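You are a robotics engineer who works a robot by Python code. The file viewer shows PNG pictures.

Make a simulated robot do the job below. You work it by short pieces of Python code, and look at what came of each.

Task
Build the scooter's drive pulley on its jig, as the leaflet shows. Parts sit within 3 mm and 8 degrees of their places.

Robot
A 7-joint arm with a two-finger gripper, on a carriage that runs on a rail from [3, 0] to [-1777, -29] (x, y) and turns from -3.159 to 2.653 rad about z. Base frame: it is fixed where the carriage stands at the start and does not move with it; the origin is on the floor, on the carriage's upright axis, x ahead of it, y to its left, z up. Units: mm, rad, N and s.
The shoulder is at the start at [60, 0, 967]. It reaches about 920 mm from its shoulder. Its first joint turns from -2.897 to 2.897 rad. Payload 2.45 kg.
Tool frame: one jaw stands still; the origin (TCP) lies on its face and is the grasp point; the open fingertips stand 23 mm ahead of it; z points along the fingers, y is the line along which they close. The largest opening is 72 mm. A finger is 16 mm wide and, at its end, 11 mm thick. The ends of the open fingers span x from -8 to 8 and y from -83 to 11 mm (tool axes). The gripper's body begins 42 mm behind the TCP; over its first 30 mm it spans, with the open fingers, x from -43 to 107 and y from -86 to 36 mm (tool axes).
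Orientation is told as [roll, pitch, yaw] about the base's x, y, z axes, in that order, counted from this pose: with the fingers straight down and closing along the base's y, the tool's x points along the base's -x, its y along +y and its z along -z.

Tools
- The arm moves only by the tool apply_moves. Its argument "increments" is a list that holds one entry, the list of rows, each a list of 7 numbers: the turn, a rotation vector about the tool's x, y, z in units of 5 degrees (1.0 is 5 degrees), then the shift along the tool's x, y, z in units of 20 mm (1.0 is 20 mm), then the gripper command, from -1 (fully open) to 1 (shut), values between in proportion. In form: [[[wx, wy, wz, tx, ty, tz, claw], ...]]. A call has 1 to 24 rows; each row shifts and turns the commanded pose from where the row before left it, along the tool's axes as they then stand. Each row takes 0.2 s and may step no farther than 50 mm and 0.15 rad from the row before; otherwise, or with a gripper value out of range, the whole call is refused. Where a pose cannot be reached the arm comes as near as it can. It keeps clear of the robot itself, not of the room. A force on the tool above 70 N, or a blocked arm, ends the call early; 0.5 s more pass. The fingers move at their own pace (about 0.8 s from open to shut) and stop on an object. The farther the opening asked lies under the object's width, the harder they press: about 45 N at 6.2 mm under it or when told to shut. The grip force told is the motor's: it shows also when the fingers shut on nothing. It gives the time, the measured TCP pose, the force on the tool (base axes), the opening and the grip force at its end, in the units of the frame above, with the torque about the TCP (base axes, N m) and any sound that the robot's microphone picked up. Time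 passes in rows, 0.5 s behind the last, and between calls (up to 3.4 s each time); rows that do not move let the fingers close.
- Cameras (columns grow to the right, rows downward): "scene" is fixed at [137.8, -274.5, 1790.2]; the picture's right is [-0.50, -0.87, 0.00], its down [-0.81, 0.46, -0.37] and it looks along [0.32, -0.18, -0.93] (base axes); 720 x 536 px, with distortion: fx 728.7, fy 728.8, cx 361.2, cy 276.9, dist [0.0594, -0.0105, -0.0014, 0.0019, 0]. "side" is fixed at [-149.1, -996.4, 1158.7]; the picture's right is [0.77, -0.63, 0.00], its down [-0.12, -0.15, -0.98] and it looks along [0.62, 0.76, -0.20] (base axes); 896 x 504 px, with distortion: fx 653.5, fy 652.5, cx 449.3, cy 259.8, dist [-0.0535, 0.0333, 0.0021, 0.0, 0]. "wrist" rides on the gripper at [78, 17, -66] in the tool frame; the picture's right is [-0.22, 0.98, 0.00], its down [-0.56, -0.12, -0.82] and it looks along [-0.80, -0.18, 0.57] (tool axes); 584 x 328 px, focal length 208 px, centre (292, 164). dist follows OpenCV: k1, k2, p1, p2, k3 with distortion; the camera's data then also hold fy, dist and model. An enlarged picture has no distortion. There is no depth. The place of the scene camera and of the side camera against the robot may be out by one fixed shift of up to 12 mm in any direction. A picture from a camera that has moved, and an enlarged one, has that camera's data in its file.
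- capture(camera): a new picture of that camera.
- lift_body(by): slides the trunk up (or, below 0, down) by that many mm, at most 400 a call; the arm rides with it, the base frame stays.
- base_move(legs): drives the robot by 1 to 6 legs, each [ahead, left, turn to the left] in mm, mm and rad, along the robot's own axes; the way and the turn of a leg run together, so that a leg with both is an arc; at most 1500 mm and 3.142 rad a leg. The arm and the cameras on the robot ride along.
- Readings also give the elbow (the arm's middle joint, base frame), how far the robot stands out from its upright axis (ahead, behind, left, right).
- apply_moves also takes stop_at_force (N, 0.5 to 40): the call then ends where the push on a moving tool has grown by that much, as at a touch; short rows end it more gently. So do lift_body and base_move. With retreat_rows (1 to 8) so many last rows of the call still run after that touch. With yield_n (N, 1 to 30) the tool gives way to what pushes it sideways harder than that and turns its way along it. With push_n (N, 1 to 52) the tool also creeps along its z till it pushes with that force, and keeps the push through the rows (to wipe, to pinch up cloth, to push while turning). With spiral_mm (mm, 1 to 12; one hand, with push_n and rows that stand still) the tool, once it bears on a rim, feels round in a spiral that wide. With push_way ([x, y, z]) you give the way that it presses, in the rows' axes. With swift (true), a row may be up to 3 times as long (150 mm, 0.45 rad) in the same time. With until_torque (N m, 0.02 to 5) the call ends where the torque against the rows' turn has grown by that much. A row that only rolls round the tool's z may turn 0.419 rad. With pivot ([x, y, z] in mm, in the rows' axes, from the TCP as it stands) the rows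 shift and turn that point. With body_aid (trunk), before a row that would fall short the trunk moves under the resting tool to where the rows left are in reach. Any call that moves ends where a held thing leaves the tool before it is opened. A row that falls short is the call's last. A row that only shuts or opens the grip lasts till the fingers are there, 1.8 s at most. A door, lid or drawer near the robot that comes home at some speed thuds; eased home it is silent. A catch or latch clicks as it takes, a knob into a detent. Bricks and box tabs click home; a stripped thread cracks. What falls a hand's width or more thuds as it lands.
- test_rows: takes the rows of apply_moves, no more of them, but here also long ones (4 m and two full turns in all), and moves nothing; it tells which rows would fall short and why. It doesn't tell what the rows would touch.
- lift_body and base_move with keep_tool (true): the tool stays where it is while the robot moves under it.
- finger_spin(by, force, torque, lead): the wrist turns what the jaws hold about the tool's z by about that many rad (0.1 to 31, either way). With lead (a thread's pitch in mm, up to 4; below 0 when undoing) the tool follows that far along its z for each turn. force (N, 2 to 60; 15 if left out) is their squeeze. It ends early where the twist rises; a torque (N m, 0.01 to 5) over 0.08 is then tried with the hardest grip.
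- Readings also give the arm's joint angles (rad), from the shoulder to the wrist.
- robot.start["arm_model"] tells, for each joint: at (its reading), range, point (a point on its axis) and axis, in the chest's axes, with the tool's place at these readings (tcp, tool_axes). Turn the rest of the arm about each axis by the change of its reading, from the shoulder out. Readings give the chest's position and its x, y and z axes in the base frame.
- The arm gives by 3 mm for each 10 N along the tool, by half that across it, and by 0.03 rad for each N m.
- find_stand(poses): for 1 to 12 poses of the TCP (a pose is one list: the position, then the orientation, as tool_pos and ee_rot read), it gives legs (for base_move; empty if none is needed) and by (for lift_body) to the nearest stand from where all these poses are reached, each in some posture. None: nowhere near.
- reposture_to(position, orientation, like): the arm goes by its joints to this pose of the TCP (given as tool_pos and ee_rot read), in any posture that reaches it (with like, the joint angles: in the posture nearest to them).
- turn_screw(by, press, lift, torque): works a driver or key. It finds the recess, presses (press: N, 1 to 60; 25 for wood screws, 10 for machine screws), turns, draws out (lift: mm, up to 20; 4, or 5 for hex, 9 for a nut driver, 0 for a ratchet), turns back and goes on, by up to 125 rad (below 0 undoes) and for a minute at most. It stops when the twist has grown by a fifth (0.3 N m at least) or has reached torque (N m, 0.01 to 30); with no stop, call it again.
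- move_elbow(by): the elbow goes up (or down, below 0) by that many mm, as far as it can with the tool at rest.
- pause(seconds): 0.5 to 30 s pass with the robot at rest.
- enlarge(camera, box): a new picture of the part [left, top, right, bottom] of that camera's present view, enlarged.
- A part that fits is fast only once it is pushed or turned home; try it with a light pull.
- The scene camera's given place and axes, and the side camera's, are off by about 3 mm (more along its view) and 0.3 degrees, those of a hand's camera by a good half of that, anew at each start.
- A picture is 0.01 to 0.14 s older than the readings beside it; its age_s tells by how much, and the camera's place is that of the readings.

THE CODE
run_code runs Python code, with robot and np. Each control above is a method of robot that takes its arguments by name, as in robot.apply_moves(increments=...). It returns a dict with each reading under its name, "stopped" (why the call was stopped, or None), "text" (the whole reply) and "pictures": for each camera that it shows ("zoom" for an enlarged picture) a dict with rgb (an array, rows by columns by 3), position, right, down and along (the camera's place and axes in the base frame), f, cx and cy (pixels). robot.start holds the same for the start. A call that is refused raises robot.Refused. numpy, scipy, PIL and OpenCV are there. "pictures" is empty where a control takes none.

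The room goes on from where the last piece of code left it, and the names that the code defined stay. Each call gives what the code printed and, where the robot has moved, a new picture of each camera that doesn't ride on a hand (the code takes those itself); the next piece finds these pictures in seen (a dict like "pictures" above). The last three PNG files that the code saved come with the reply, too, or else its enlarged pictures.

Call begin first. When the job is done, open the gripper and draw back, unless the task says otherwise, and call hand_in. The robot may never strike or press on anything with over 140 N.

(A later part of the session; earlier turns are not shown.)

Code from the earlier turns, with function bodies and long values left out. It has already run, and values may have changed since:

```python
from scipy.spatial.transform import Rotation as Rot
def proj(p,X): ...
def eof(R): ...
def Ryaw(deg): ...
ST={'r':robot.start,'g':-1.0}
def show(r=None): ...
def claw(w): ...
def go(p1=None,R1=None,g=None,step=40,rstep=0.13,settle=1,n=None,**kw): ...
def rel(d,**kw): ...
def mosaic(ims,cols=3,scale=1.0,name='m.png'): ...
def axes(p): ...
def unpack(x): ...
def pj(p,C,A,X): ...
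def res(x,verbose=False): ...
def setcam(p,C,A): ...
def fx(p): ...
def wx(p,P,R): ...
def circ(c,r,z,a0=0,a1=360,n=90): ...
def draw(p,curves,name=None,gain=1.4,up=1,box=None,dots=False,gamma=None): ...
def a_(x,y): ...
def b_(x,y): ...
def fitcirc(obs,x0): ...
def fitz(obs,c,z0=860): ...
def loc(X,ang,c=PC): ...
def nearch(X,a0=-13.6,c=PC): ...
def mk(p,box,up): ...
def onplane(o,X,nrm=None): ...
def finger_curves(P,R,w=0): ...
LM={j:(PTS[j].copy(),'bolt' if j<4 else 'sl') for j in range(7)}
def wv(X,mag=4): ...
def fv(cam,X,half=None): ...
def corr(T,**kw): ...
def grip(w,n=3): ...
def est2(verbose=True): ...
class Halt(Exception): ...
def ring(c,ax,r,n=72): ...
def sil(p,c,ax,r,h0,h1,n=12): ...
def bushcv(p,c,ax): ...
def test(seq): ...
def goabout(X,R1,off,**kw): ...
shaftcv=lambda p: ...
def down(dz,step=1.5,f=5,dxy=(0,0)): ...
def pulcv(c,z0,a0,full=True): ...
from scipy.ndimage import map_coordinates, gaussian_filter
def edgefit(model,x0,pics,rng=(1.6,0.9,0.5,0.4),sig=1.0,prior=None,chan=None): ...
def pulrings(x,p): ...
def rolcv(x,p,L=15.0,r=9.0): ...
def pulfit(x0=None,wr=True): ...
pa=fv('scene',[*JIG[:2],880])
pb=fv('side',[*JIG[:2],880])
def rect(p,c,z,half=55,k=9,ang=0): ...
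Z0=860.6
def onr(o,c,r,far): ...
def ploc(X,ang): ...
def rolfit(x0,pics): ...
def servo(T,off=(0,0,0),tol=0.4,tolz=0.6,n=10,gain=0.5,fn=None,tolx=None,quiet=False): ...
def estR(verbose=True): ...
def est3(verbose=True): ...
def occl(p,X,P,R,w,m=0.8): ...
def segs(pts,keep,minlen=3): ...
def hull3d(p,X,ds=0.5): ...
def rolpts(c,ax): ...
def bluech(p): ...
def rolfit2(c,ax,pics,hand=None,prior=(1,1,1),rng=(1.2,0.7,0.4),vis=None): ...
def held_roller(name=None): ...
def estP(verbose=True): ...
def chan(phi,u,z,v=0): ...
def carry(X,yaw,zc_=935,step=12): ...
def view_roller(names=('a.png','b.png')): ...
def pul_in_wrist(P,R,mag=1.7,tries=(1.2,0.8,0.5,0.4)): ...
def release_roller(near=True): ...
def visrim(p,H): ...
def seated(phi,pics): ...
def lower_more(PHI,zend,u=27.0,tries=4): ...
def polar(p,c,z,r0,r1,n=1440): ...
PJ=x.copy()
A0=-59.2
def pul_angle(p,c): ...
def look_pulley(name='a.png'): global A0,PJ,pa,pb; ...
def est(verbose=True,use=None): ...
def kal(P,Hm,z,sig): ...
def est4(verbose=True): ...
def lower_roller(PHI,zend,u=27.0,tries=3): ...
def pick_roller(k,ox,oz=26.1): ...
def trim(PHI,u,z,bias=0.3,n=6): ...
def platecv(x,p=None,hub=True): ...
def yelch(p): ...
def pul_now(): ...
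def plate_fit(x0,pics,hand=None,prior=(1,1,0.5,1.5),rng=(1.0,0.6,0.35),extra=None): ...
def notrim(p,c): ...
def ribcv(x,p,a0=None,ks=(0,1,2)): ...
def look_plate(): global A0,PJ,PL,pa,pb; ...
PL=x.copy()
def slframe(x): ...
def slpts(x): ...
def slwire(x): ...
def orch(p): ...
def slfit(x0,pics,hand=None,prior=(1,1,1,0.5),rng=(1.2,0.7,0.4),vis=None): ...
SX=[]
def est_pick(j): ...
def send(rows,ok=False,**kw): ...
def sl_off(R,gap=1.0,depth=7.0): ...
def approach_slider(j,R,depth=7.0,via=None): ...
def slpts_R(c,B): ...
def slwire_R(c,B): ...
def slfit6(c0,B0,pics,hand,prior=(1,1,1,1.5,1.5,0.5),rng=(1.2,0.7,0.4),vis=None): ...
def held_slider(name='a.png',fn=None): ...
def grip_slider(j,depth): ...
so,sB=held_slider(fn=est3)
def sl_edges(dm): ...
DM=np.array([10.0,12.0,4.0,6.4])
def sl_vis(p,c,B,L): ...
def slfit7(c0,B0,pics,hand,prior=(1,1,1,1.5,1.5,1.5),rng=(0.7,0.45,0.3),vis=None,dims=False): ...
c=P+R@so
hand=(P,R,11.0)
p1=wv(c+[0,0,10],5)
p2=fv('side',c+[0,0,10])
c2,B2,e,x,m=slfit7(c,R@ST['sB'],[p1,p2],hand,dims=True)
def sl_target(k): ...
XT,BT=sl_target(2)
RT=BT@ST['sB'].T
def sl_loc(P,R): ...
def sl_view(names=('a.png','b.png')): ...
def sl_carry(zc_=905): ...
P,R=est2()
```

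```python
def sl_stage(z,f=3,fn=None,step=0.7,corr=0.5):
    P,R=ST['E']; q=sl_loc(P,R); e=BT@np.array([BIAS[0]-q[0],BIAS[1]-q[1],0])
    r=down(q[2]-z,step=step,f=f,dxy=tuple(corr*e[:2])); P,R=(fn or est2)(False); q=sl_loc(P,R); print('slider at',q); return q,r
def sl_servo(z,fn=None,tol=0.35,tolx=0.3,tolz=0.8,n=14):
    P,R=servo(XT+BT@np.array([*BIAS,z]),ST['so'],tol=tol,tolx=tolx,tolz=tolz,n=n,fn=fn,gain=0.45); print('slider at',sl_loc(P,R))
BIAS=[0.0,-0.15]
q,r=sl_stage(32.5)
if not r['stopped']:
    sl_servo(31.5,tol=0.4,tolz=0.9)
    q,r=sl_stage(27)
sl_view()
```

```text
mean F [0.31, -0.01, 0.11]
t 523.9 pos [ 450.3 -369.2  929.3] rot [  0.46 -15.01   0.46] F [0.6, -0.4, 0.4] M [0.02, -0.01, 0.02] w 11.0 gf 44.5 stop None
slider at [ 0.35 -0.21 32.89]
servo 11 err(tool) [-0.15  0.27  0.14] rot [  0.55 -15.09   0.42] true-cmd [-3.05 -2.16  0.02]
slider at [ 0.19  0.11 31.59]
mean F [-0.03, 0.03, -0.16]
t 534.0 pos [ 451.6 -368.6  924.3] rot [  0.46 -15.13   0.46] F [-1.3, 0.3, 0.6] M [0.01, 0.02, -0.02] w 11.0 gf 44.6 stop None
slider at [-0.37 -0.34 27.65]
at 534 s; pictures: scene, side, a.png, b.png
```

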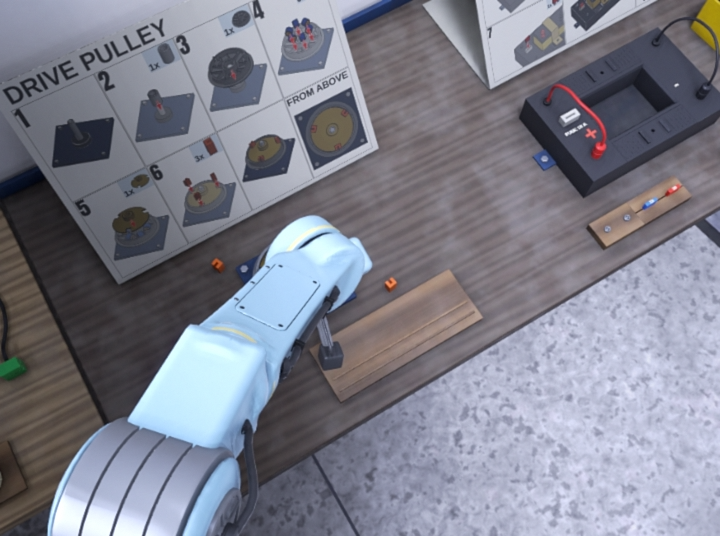

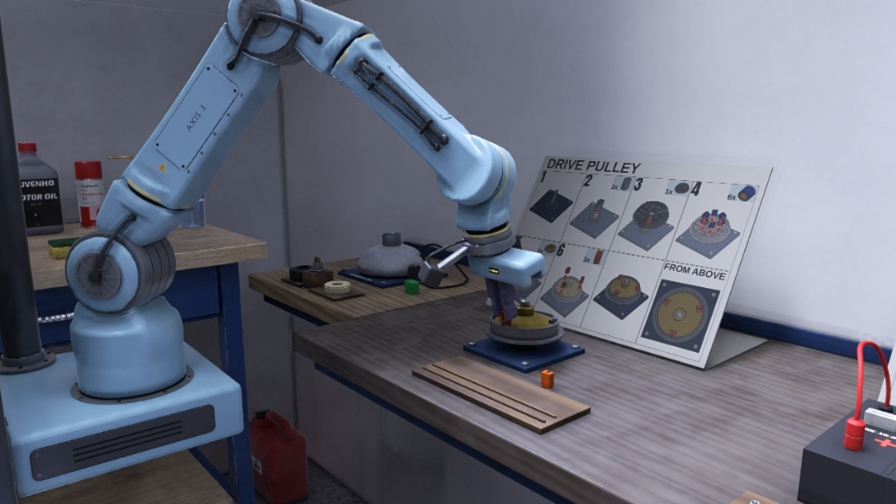

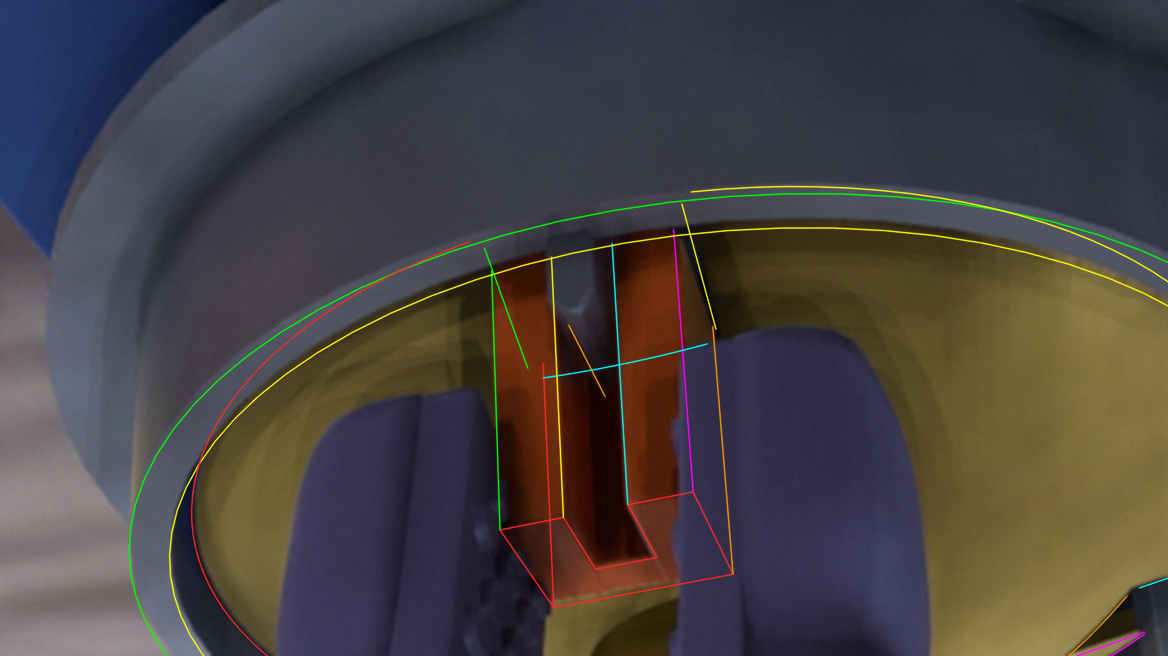

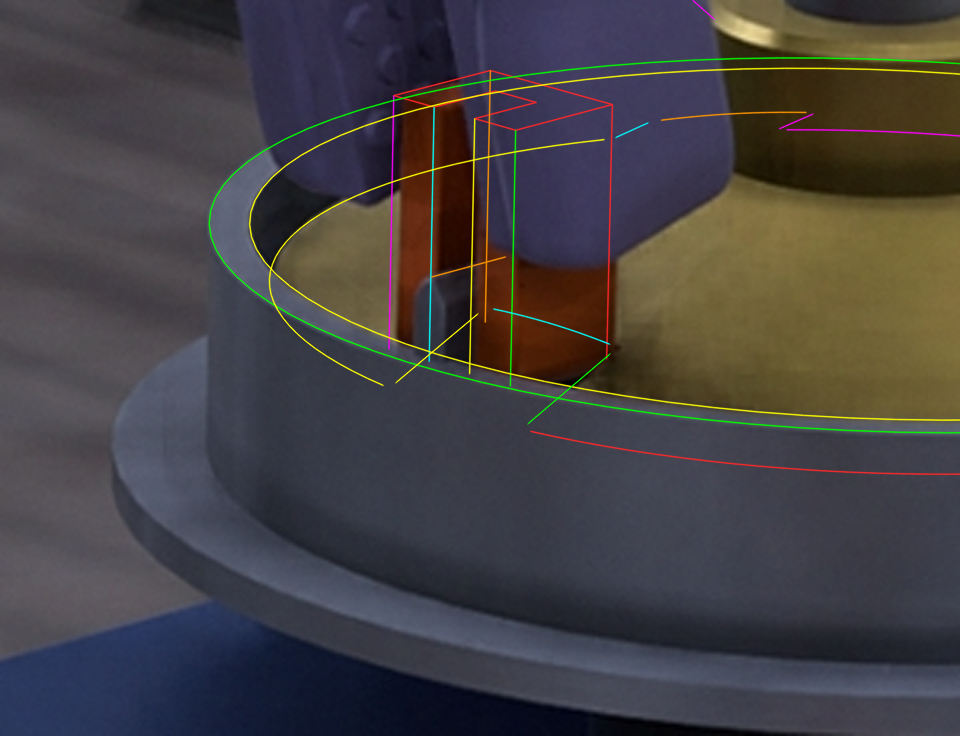

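```python
BIAS=[0.3,-0.15]
q,r=sl_stage(22.5)
if not r['stopped']: q,r=sl_stage(18.0,step=0.5)
sl_view()
```

```text
mean F [0.63, -0.14, 0.02]
t 536.2 pos [ 450.8 -368.   919.9] rot [  0.46 -15.13   0.46] F [0.4, 0.1, -0.1] M [-0.03, 0.0, 0.0] w 11.0 gf 44.3 stop None
slider at [ 0.39 -0.01 23.04]
STOP: stopped in row 9: the force on the tool changed by as much as was asked; the commanded pose now lies on the row's line, as far along as the tool got
t 538.6 pos [ 450.4 -368.   916.9] rot [  0.46 -15.13   0.46] F [0.3, 0.5, 0.2] M [0.0, 0.0, 0.01] w 11.0 gf 45.3 stop stopped in row 9: the force on the tool changed by as much as was asked; the commanded pose now lies on the row's line, as far along as the tool got
mean F None
t 538.6 pos [ 450.4 -368.   916.9] rot [  0.46 -15.13   0.46] F [0.3, 0.5, 0.2] M [0.0, 0.0, 0.01] w 11.0 gf 45.3 stop stopped in row 9: the force on the tool changed by as much as was asked; the commanded pose now lies on the row's line, as far along as the tool got
slider at [ 0.99 -0.52 19.83]
at 539 s; pictures: scene, side, a.png, b.png
```

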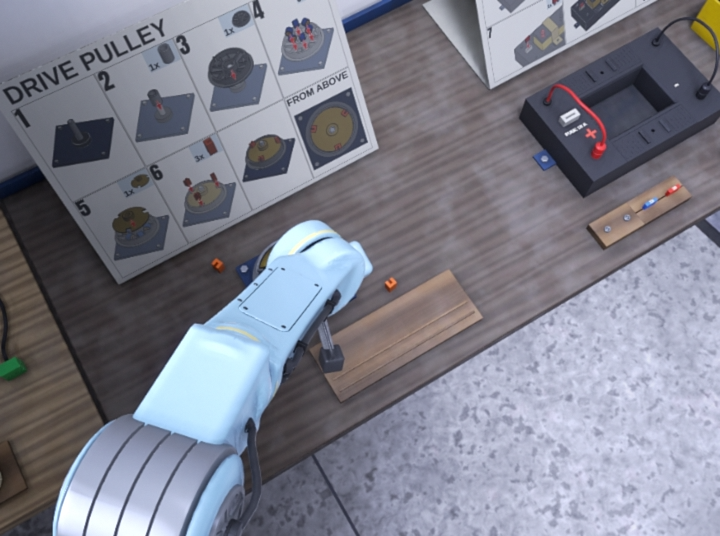

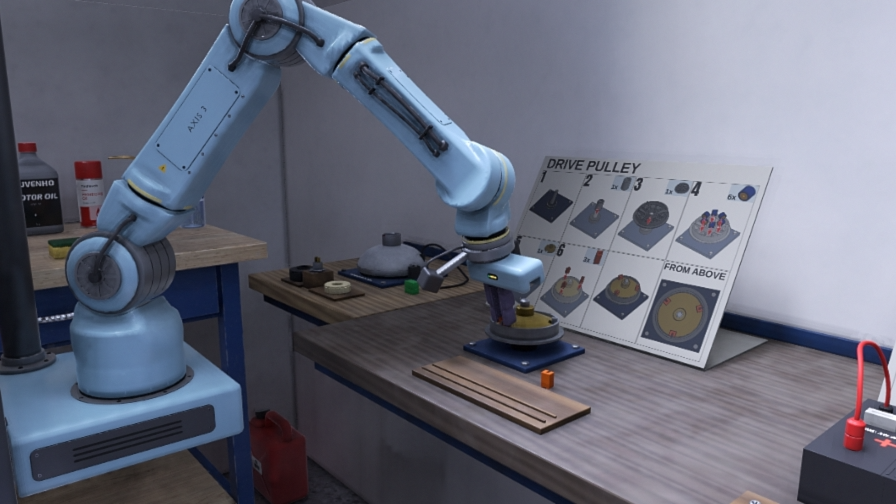

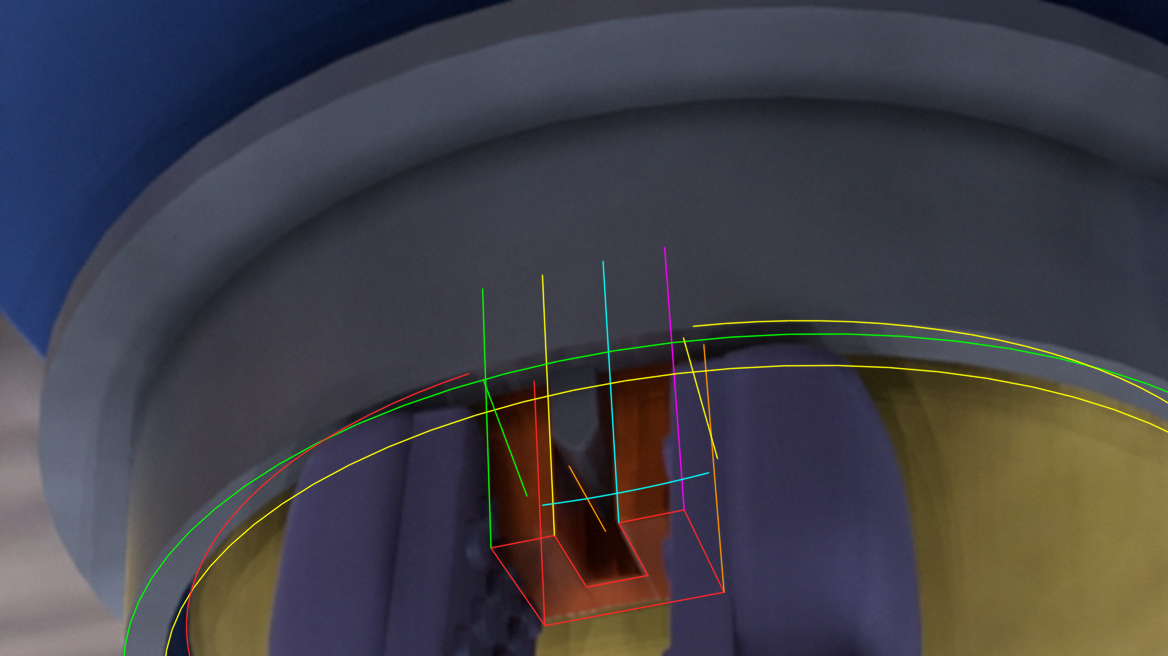

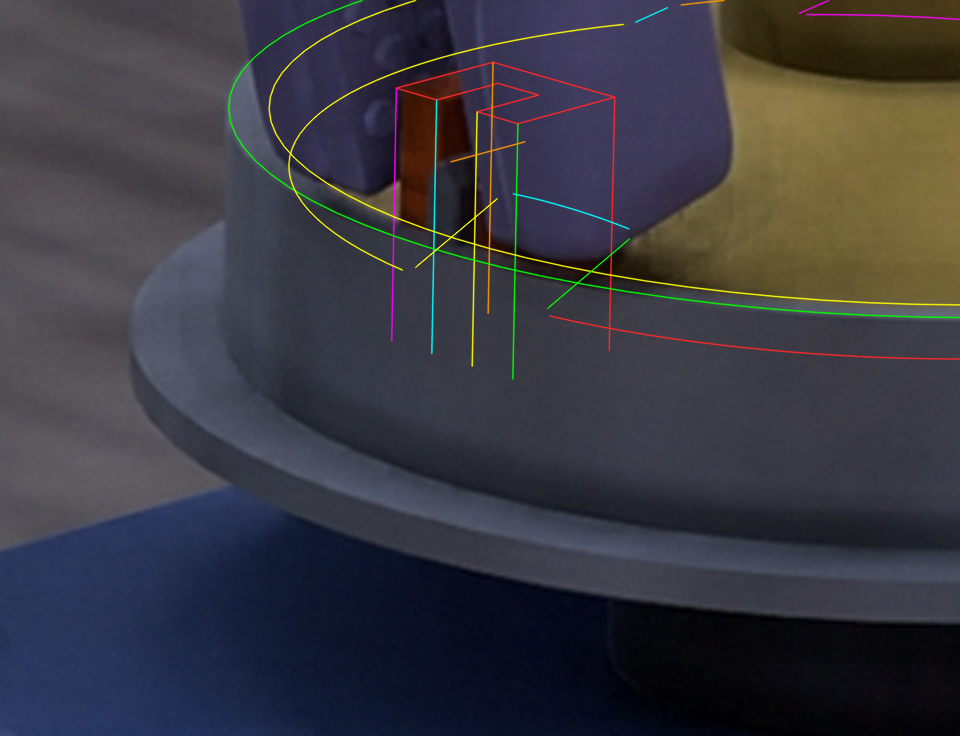

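```python
def sl_release():
    send([[0,0,0,0,0,0,claw(18)]]*2); show()
    rel(ST['R']@np.array([0,2.2,0])+[0,0,0.7],step=1.5)
    rel([0,0,14],step=2.5,stop_at_force=4); rel([0,0,35],step=12)
def rib_angle(ks):
    def m(x,p): return ribcv([*PJ[:2],x[0]],p,ks=ks)+[np.array([chan(x[0]+120*k,r,35.9) for r in np.linspace(40,46.3,12)]) for k in ks]
    return edgefit(m,[A0],[pa],rng=(0.6,0.4,0.3),prior=[1])
def rib_view(name='a.png',extra=[]):
    ims=[]
    for k in range(3):
        X=chan(A0+120*k,40,32); u,v=proj(pa,X)[0].round().astype(int)
        ims.append(draw(pa,pulcv(PJ,Z0,A0,False)[3:]+platecv(PL)+extra,gain=1.2,up=4,box=[u-55,max(v-55,0),u+55,max(v-55,0)+110]))
    mosaic(ims,3,1,name)
pa_old,PJ_old,A0_old=pa,PJ.copy(),A0
def rib_turn(ks):
    """turn of the pulley since the reference picture, from the free ribs"""
    ref=polar(pa_old,PJ_old,Z0+35,40,47); cur=polar(pa,PJ,Z0+35,40,47)
    g0=np.gradient(gaussian_filter(ref,1),axis=1); g1=np.gradient(gaussian_filter(cur,1),axis=1); out=[]
    for k in ks:
        i0=int(((A0_old+120*k)%360)*4); idx=np.arange(i0-10,i0+11)
        s=np.array([np.corrcoef(g0[:,idx%1440].ravel(),g1[:,(idx+d)%1440].ravel())[0,1] for d in range(-14,15)]); j=int(np.clip(s.argmax(),1,27))
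        out.append((j-14+0.5*(s[j-1]-s[j+1])/(s[j-1]-2*s[j]+s[j+1]))*0.25)
    return out
sl_release(); go([345,-245,975],0.9,step=30,rstep=0.08)
look_plate(); d=rib_turn((0,1)); A0=A0_old+np.mean(d); print(d,A0)
rib_view(); draw(pb,[],'b.png',1.4,2,box=[180,60,720,400])
```

```text
t 539.2 pos [ 450.7 -367.5  915.5] rot [  0.46 -15.13   0.46] F [0.2, -0.7, 0.0] M [0.01, 0.01, -0.01] w 18.2 gf 1.0 stop None
pulley [ 496.31 -371.54  860.6 ] 0.059
plate [ 497.   -371.54  883.71  181.55] 0.069
[np.float64(-0.7636524104941278), np.float64(-0.781995682987611)] -58.46906695071834
at 544 s; pictures: scene, side, a.png, b.png
```

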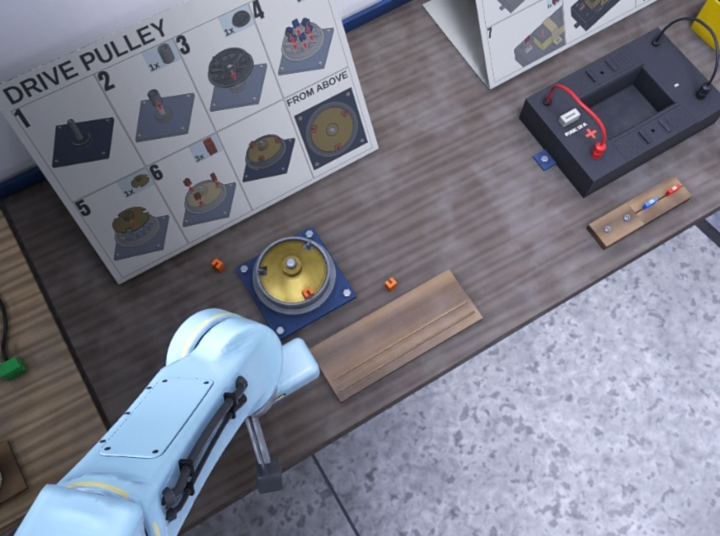

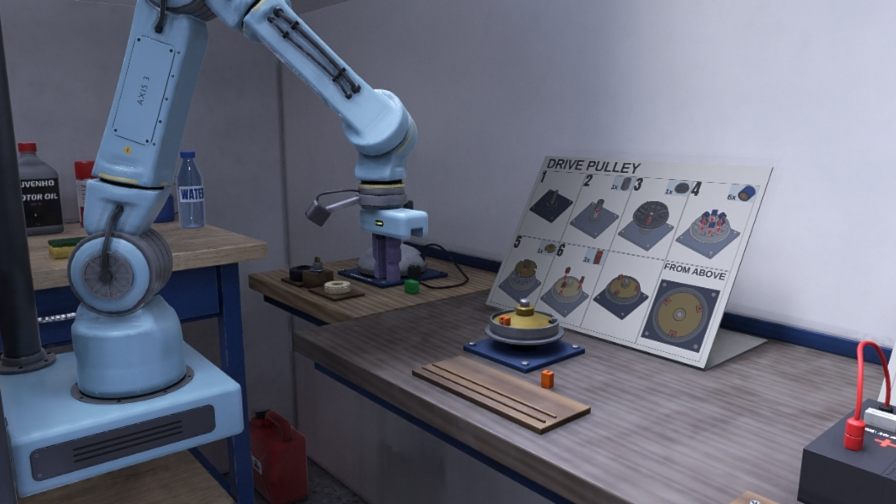

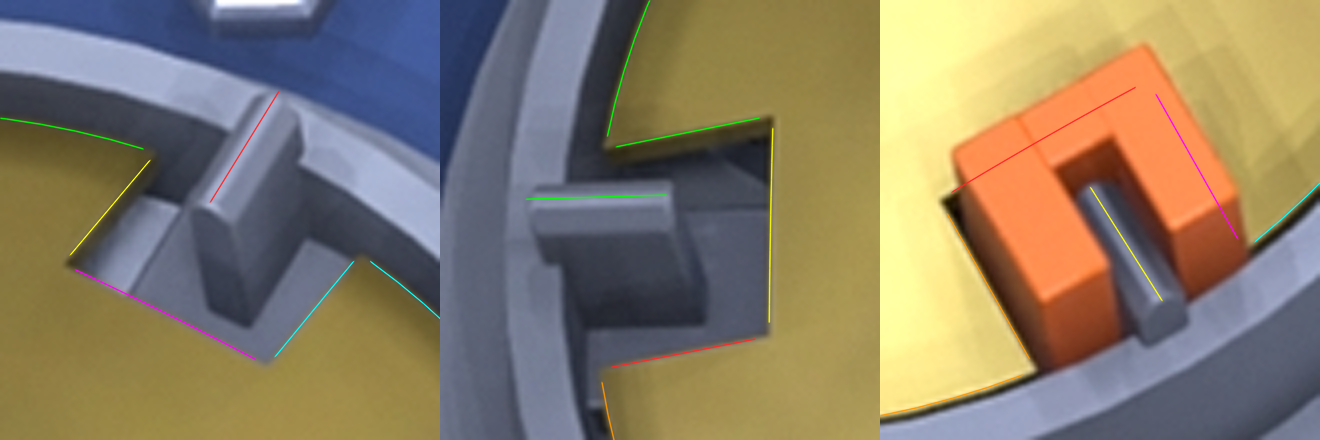

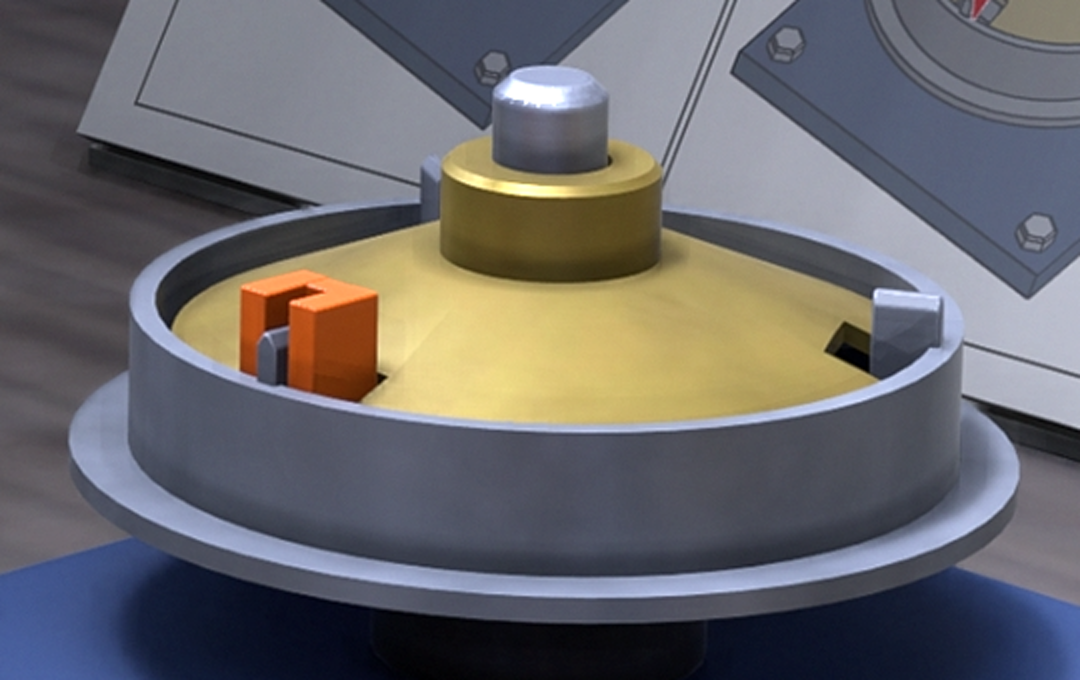

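```python
ST['P']=ST['P']+np.array([-1.3,-0.9,-0.3])
approach_slider(0,Ryaw(SX[0][3]),7.3)
grip_slider(0,7.3)
so,sB=held_slider('b.png')
P,R=ST['E']; c=P+R@so; hand=(P,R,ST['r']['gripper_width']); p1=wv(c+[0,0,10],5); p2=fv('side',c+[0,0,10]); p3=fv('scene',c+[0,0,10])
c2,B2,e,x,m=slfit7(c,R@ST['sB'],[p1,p2],hand); print(R.T@(c2-P),x,e)
mosaic([draw(p1,m(x,p1),gain=1.5,up=2.4,box=[170,20,420,300]),draw(p2,m(x,p2),gain=1.5,up=3.2,box=[358,150,538,360])],2,1,'c.png')
```

```text
servo 2 err(tool) [-0.33 -0.45  0.85] rot [-0.09 -0.08  9.35] true-cmd [-1.39 -0.    0.24]
est [ 424.09 -473.99  888.54] [-0.09 -0.08  9.35] sd [0.24 0.17 0.19] true-cmd [-1.25  0.12  0.14] [(1, [0.05, -0.01]), ('side', [-0.08, 0.02])]
wrist slider [ 0.22 -0.02] 0.05 -> [ 423.95 -474.1   888.63] [0.17 0.1  0.15]
mean F [-0.02, -0.43, -0.23]
t 553.3 pos [ 424.3 -474.4  875.5] rot [-0.11 -0.11  9.45] F [0.1, 2.0, -0.6] M [-0.02, -0.02, -0.01] w 18.8 gf 0.1 stop None
servo 7 err(tool) [-0.67 -0.24  0.03] rot [-0.18 -0.12  9.34] true-cmd [-2.01 -0.4   0.33]
t 560.3 pos [ 422.8 -476.7  875.3] rot [-0.11 -0.11  9.45] F [1.1, -0.1, 0.9] M [0.01, 0.02, 0.0] w 11.0 gf 44.6 stop None
t 561.6 pos [ 421.9 -474.5  884.3] rot [-0.11 -0.11  9.34] F [0.2, -0.6, 0.8] M [-0.04, 0.01, 0.03] w 10.6 gf 45.1 stop None
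slider in tool [-1.07 -5.43 35.32] change [-0.42 -0.83 -0.02] tilt (own axes) [-1.87  0.24  0.1 ] 0.062
[-1.41 -5.24 35.55] [ 0.31  0.24 -0.23 -0.12 -1.86 -0.7 ] 0.07006307699378811
at 562 s; pictures: scene, side, a.png, b.png, c.png
```

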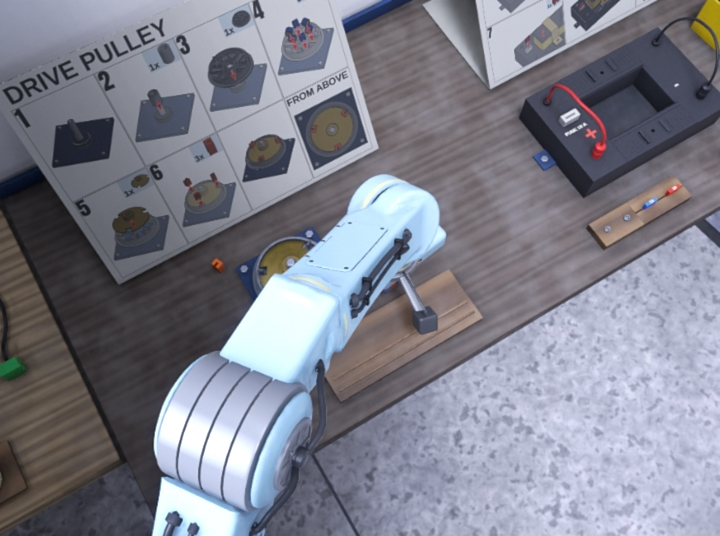

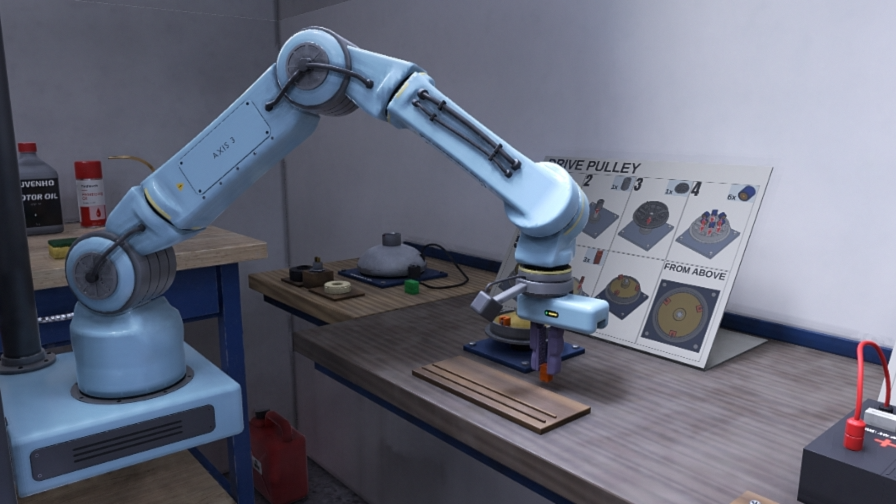

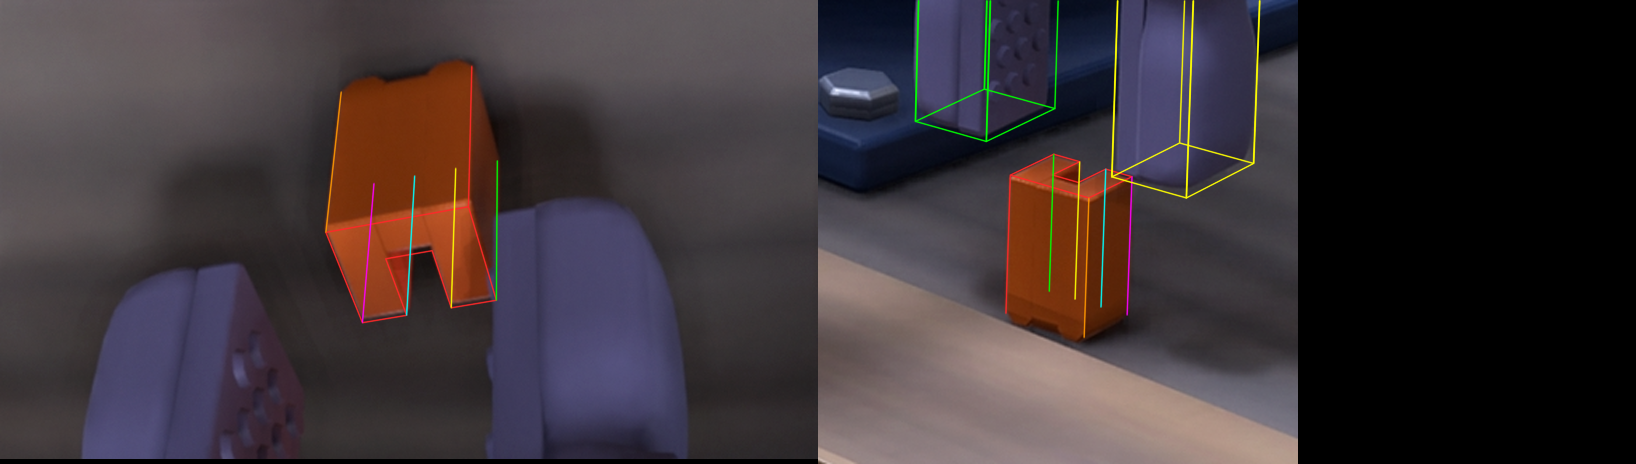

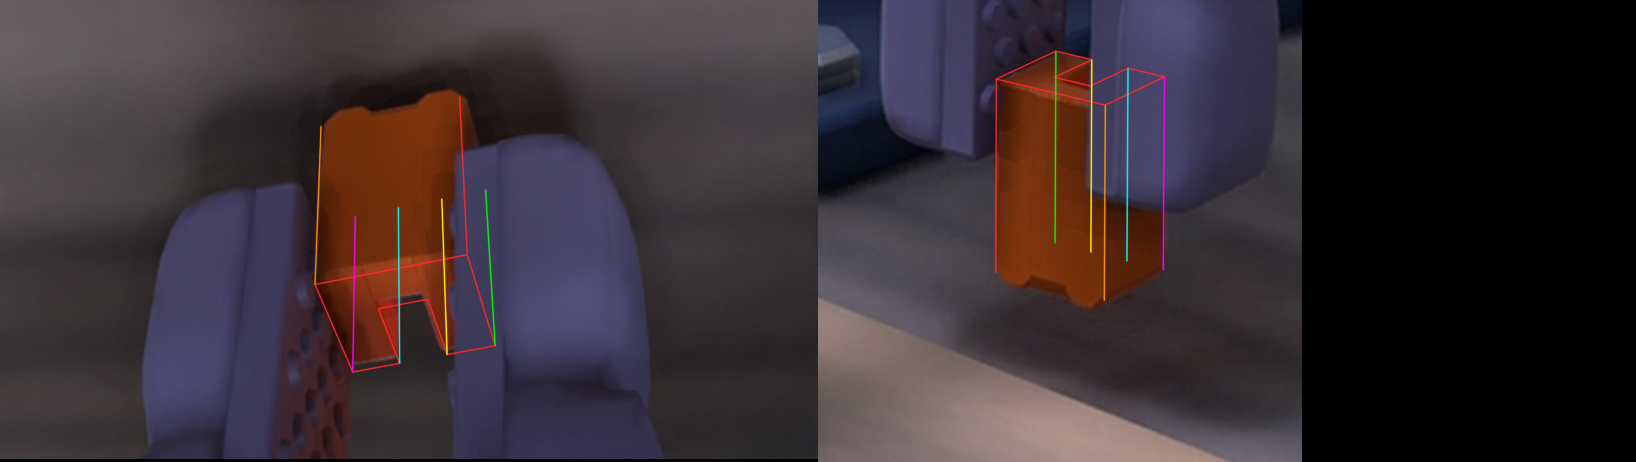

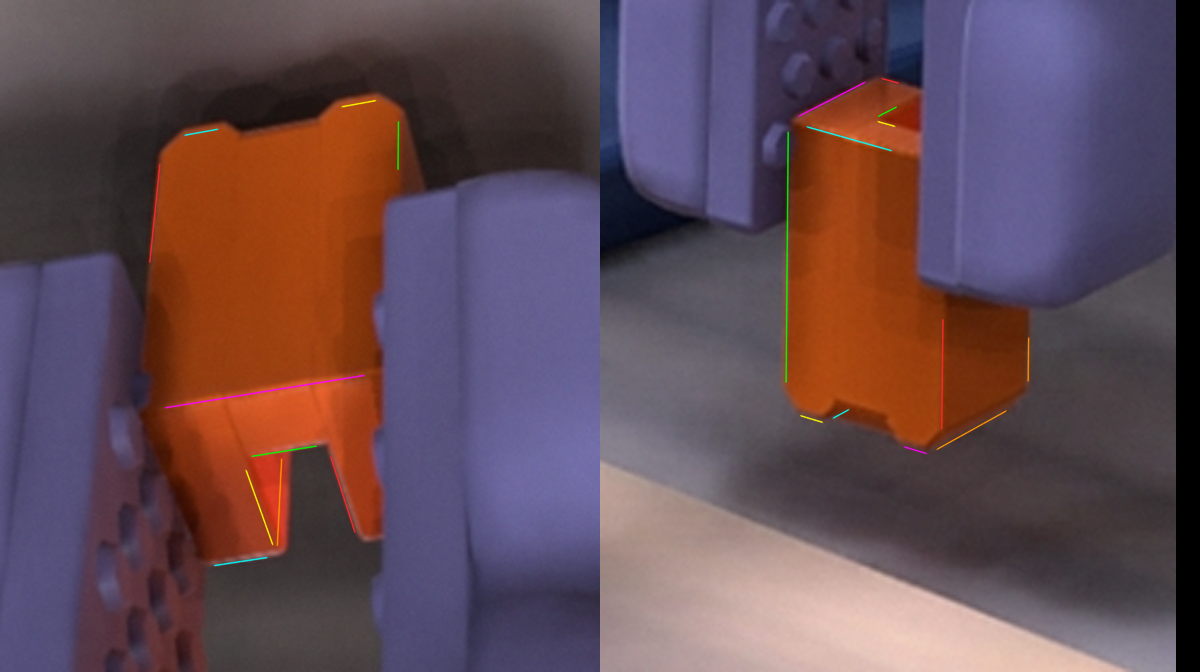

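```python
def sl_shot(fn=est2):
    P,R=fn(False); c=P+R@ST['so']; w=ST['r']['gripper_width']
    return dict(P=P,R=R,w=w,side=fv('side',c+[0,0,10]),wrist=wv(c+[0,0,10],6),sd=float(np.sqrt(np.trace(ST['cov'])/3)))
def sl_multi(shots,name='a.png',its=2):
    so,sB=ST['so'].copy(),ST['sB'].copy(); pics=[s['side'] for s in shots]+[shots[-1]['wrist']]; own=list(range(len(shots)))+[len(shots)-1]; dl=np.zeros((len(shots),3))
    for it in range(its):
        S={}
        for i,(p,k) in enumerate(zip(pics,own)):
            s=shots[k]; c0=s['P']+s['R']@so+(dl[k] if i<len(shots) else 0); B0=s['R']@sB; hand=(s['P'],s['R'],s['w'])
            H=hull3d(p,slpts_R(c0,B0),0.3); Lc=(H-c0)@B0; keep=~occl(p,H,*hand,m=0.5)&~((np.abs(Lc[:,1])<3.2)&((Lc[:,2]<1.5)|(Lc[:,0]>0)))
            L=[(q-c0)@B0 for q in segs(H,keep)]
            if i==len(shots):
                for E in sl_edges(DM)[:8]:
                    kk=sl_vis(p,c0,B0,E)&~occl(p,c0+E@B0.T,*hand,m=0.3); L+=segs(E,kk)
            S[id(p)]=(i,k,L)
        def m(x,p):
            i,k,L=S[id(p)]; s=shots[k]; c=s['P']+s['R']@(so+x[:3])+((dl[k]+x[6+3*k:9+3*k]) if i<len(shots) else 0); B=s['R']@sB@Rot.from_rotvec(np.radians(x[3:6])).as_matrix()
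            return [c+q@B.T for q in L]
        pr=[1,1,1,2,2,1]+sum([[0.3*s['sd']]*3 for s in shots],[])
        x,e=edgefit(m,np.zeros(len(pr)),pics,rng=(1.0,0.6,0.4) if it==0 else (0.5,0.35),prior=pr,chan=orch)
        last=[m(x,p) for p in pics]
        so=so+x[:3]; sB=sB@Rot.from_rotvec(np.radians(x[3:6])).as_matrix(); dl=dl+x[6:].reshape(-1,3)
    print('slider in tool',so,'tilt change',np.degrees(Rot.from_matrix(ST['sB'].T@sB).as_rotvec()),round(e,3),'view shifts',dl.ravel())
    mosaic([draw(p,l,gain=1.4,up=2.6,box=[378,165,518,345]) for p,l in zip(pics[:-1],last)]+[draw(pics[-1],last[-1],gain=1.4,up=1.43,box=[162,0,422,328])],len(pics),1,name)
    return so,sB
ST['so']=np.array([-1.2,-5.3,35.4]); shots=[sl_shot()]
c=ST['P']+ST['R']@ST['so']
goabout([c[0],c[1],875],45,ST['so'],step=6,settle=2); shots.append(sl_shot())
goabout([c[0]+20,c[1]+5,880],-25,ST['so'],step=6,settle=2); shots.append(sl_shot())
goabout([c[0]+40,c[1]+10,885],-58,ST['so'],step=6,settle=2); shots.append(sl_shot())
so,sB=sl_multi(shots)
```

```text
slider in tool [-1.54 -5.02 36.41] tilt change [ 0.58 -0.5   1.99] 0.069 view shifts [-0.03  0.04  1.04 -0.   -0.01  0.73 -0.59 -0.01  0.93 -0.02  0.9   0.97]
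at 570 s; pictures: scene, side, a.png
```

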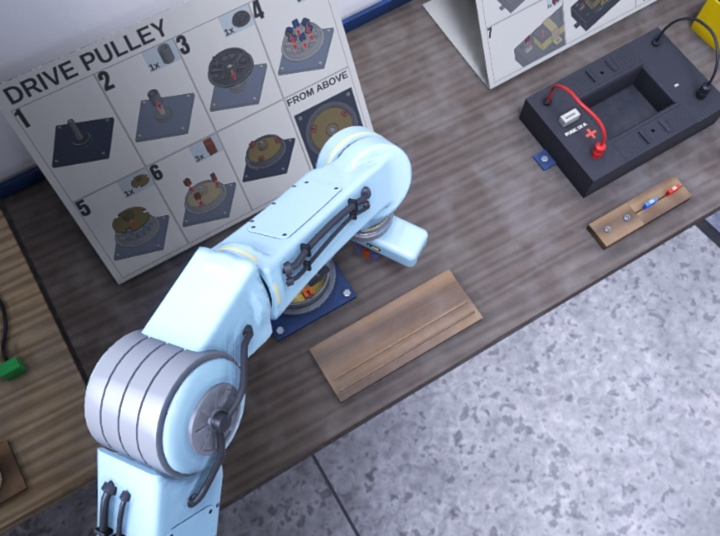

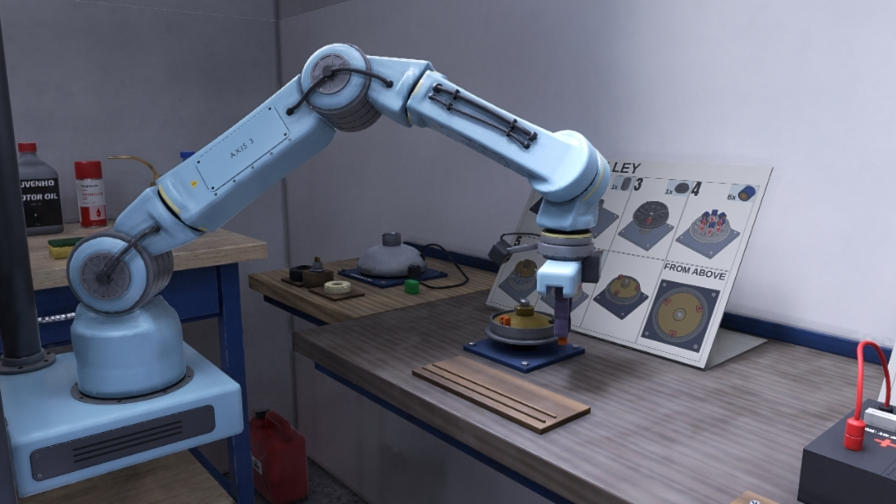

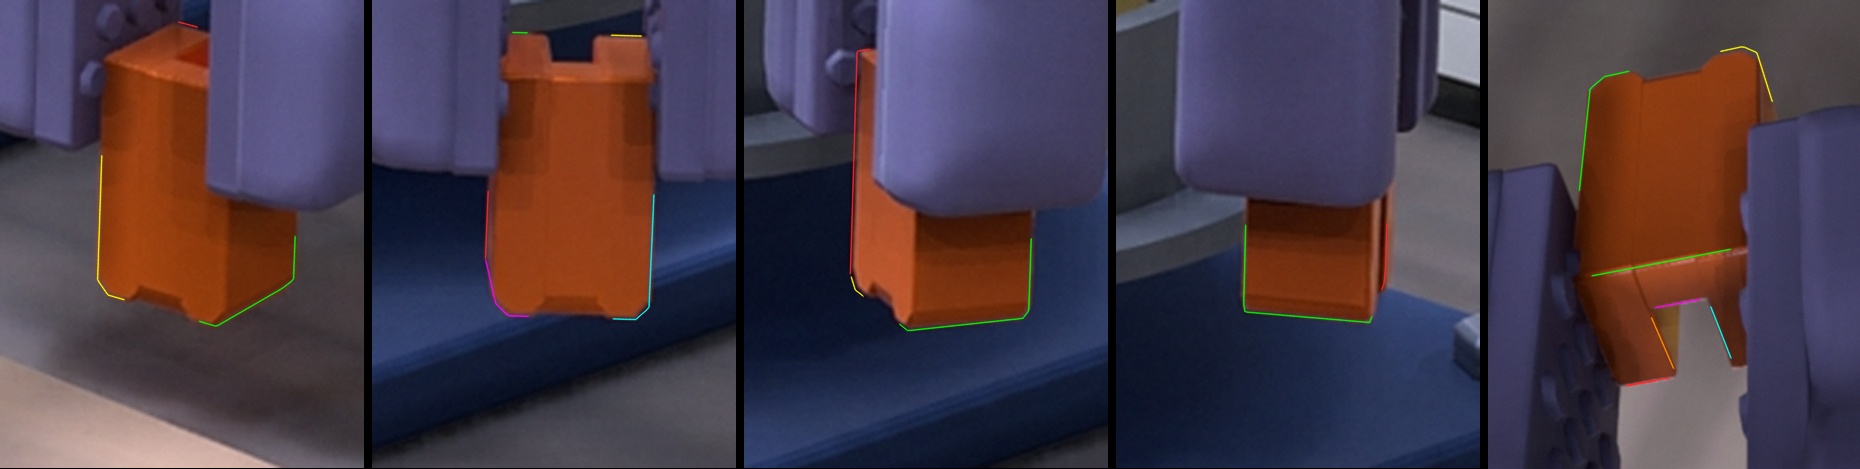

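```python
src_multi=sl_multi
def sl_multi(shots,name='a.png',its=2):
    so,sB=ST['so'].copy(),ST['sB'].copy(); pics=[s['side'] for s in shots]+[shots[-1]['wrist']]; own=list(range(len(shots)))+[len(shots)-1]
    x=np.zeros(6+3*len(shots))
    def pose_(x,i,k):
        s=shots[k]; return s['P']+s['R']@(so+x[:3])+(x[6+3*k:9+3*k] if i<len(shots) else 0),s['R']@sB@Rot.from_rotvec(np.radians(x[3:6])).as_matrix()
    S={}
    for i,(p,k) in enumerate(zip(pics,own)):
        s=shots[k]; c0,B0=pose_(x,i,k); hand=(s['P'],s['R'],s['w'])
        pts=c0+np.array([[a*4.95,b*w,z] for a in (1,-1) for b in (1,-1) for w,z in ((5.92,19.95),(5.92,1),(4.95,0.05))])@B0.T
        H=hull3d(p,pts,0.3); Lc=(H-c0)@B0; keep=~occl(p,H,*hand,m=0.6)&~((np.abs(Lc[:,1])<3.2)&((Lc[:,2]<1.5)|(Lc[:,0]>0)))
        S[id(p)]=(i,k,[(q-c0)@B0 for q in segs(H,keep)])
    def m(x,p):
        i,k,L=S[id(p)]; c,B=pose_(x,i,k); return [c+q@B.T for q in L]
    pr=[1,1,1,1,1,0.15]+sum([[0.12*s['sd']]*3 for s in shots],[])
    x,e=edgefit(m,x,pics,rng=(1.0,0.6,0.4,0.35),prior=pr,chan=orch)
    print('slider in tool',so+x[:3],'tilt change',x[3:6],round(e,3),'view shifts',x[6:])
    mosaic([draw(p,m(x,p),gain=1.4,up=2.6,box=[378,165,518,345]) for p in pics[:-1]]+[draw(pics[-1],m(x,pics[-1]),gain=1.4,up=1.43,box=[162,0,422,328])],len(pics),1,name)
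    return so+x[:3],sB@Rot.from_rotvec(np.radians(x[3:6])).as_matrix()
ST['so'],ST['sB']=sl_multi(shots,'c.png')
def vis_asm(p,H):
    C=p['position']; d=H-C; L=np.linalg.norm(d,axis=1,keepdims=True); out=np.ones(len(H),bool)
    for s in np.arange(0.5,100,1.0):
        Q=H-d/L*s; r=np.linalg.norm(Q[:,:2]-PJ[:2],axis=1); z=Q[:,2]-Z0
        out&=~(((r>45.5)&(r<49.5)&(z<30.8))|((r<45.5)&(z<26.4+(44.35-np.maximum(r,13))*0.425))|((r<13.7)&(z<48.8))|((r<7.4)&(z<58.8)))
        for k in range(3):
            t=np.radians(A0+120*k); u=(Q[:,:2]-PJ[:2])@[np.cos(t),np.sin(t)]; v=(Q[:,:2]-PJ[:2])@[-np.sin(t),np.cos(t)]
            out&=~((u>38.8)&(u<47.4)&(abs(v)<2.2)&(z<36.6))
    return out
def est5(verbose=True):
    P,R=est2(verbose); c=P+R@ST['so']; B=R@ST['sB']; p=fv('side',c+[0,0,10]); hand=(P,R,ST['r']['gripper_width'])
    pts=c+np.array([[a*4.95,b*w,z] for a in (1,-1) for b in (1,-1) for w,z in ((5.92,19.95),(5.92,1),(4.95,0.05))])@B.T
    H=hull3d(p,pts,0.3); Lc=(H-c)@B; keep=~occl(p,H,*hand,m=1.0)&vis_asm(p,H)&~((np.abs(Lc[:,1])<3.2)&((Lc[:,2]<1.5)|(Lc[:,0]>0)))
    L=segs(H-c,keep)
    if L:
        d=c-p['position']; d/=np.linalg.norm(d); e1=np.cross(d,[0,0,1]); e1/=np.linalg.norm(e1); Hm=np.array([e1,np.cross(e1,d)])
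        x,e=edgefit(lambda x,p:[c+q+x@Hm for q in L],np.zeros(2),[p],rng=(1.3,0.7,0.4),prior=[1,1],chan=orch)
        T_=np.vstack([np.gradient(q,axis=0) for q in L])@Hm.T; T_/=np.linalg.norm(T_,axis=1,keepdims=True); use=[(T_[:,1]**2).sum()>8,(T_[:,0]**2).sum()>8]
        if e<0.2 and any(use): P=kal(P,Hm[use],x[use],0.15)
        if verbose: print('side slider',x,use,round(e,3),'->',P,np.sqrt(np.diag(ST['cov'])))
    ST['E']=(P,R); return P,R
XT,BT=sl_target(0); RT=BT@ST['sB'].T; print(np.degrees(eof(RT)))
sl_carry(); show(); BIAS=[0,0]
sl_servo(38.5,fn=est5); P,R=est5(); print(sl_loc(P,R), np.degrees(Rot.from_matrix(BT.T@R@ST['sB']).as_rotvec()))
sl_view()
```

```text
slider in tool [-0.86 -4.95 35.4 ] tilt change [ 0.44 -0.85  0.35] 0.05 view shifts [ 0.5  -0.    0.   -0.14  0.   -0.   -0.    0.   -0.26 -0.01  0.01  0.  ]
notch - rib: radial 0.36 sideways 0.6 window 39.36 40.5
[ -0.44   0.74 -58.82]
t 573.3 pos [ 518.6 -402.7  934.9] rot [ -0.63   0.74 -58.9 ] F [0.3, 0.8, -0.3] M [0.0, -0.04, 0.03] w 10.9 gf 44.3 stop None
servo 13 err(tool) [0.52 0.49 0.15] rot [ -0.65   0.71 -58.83] true-cmd [-1.96  0.05 -0.4 ]
slider at [ 0.52 -0.49 38.65]
est [ 521.49 -402.9   934.94] [ -0.65   0.71 -58.83] sd [0.26 0.17 0.49] true-cmd [-2.13  0.14 -0.05] [('scene', [-0.04, 0.02])]
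side slider [ 0.21 -0.33] [np.True_, np.True_] 0.076 -> [ 521.66 -402.98  934.6 ] [0.16 0.13 0.16]
[ 0.52 -0.49 38.65] [-0.2  -0.03 -0.01]
at 582 s; pictures: scene, side, c.png, a.png, b.png
```

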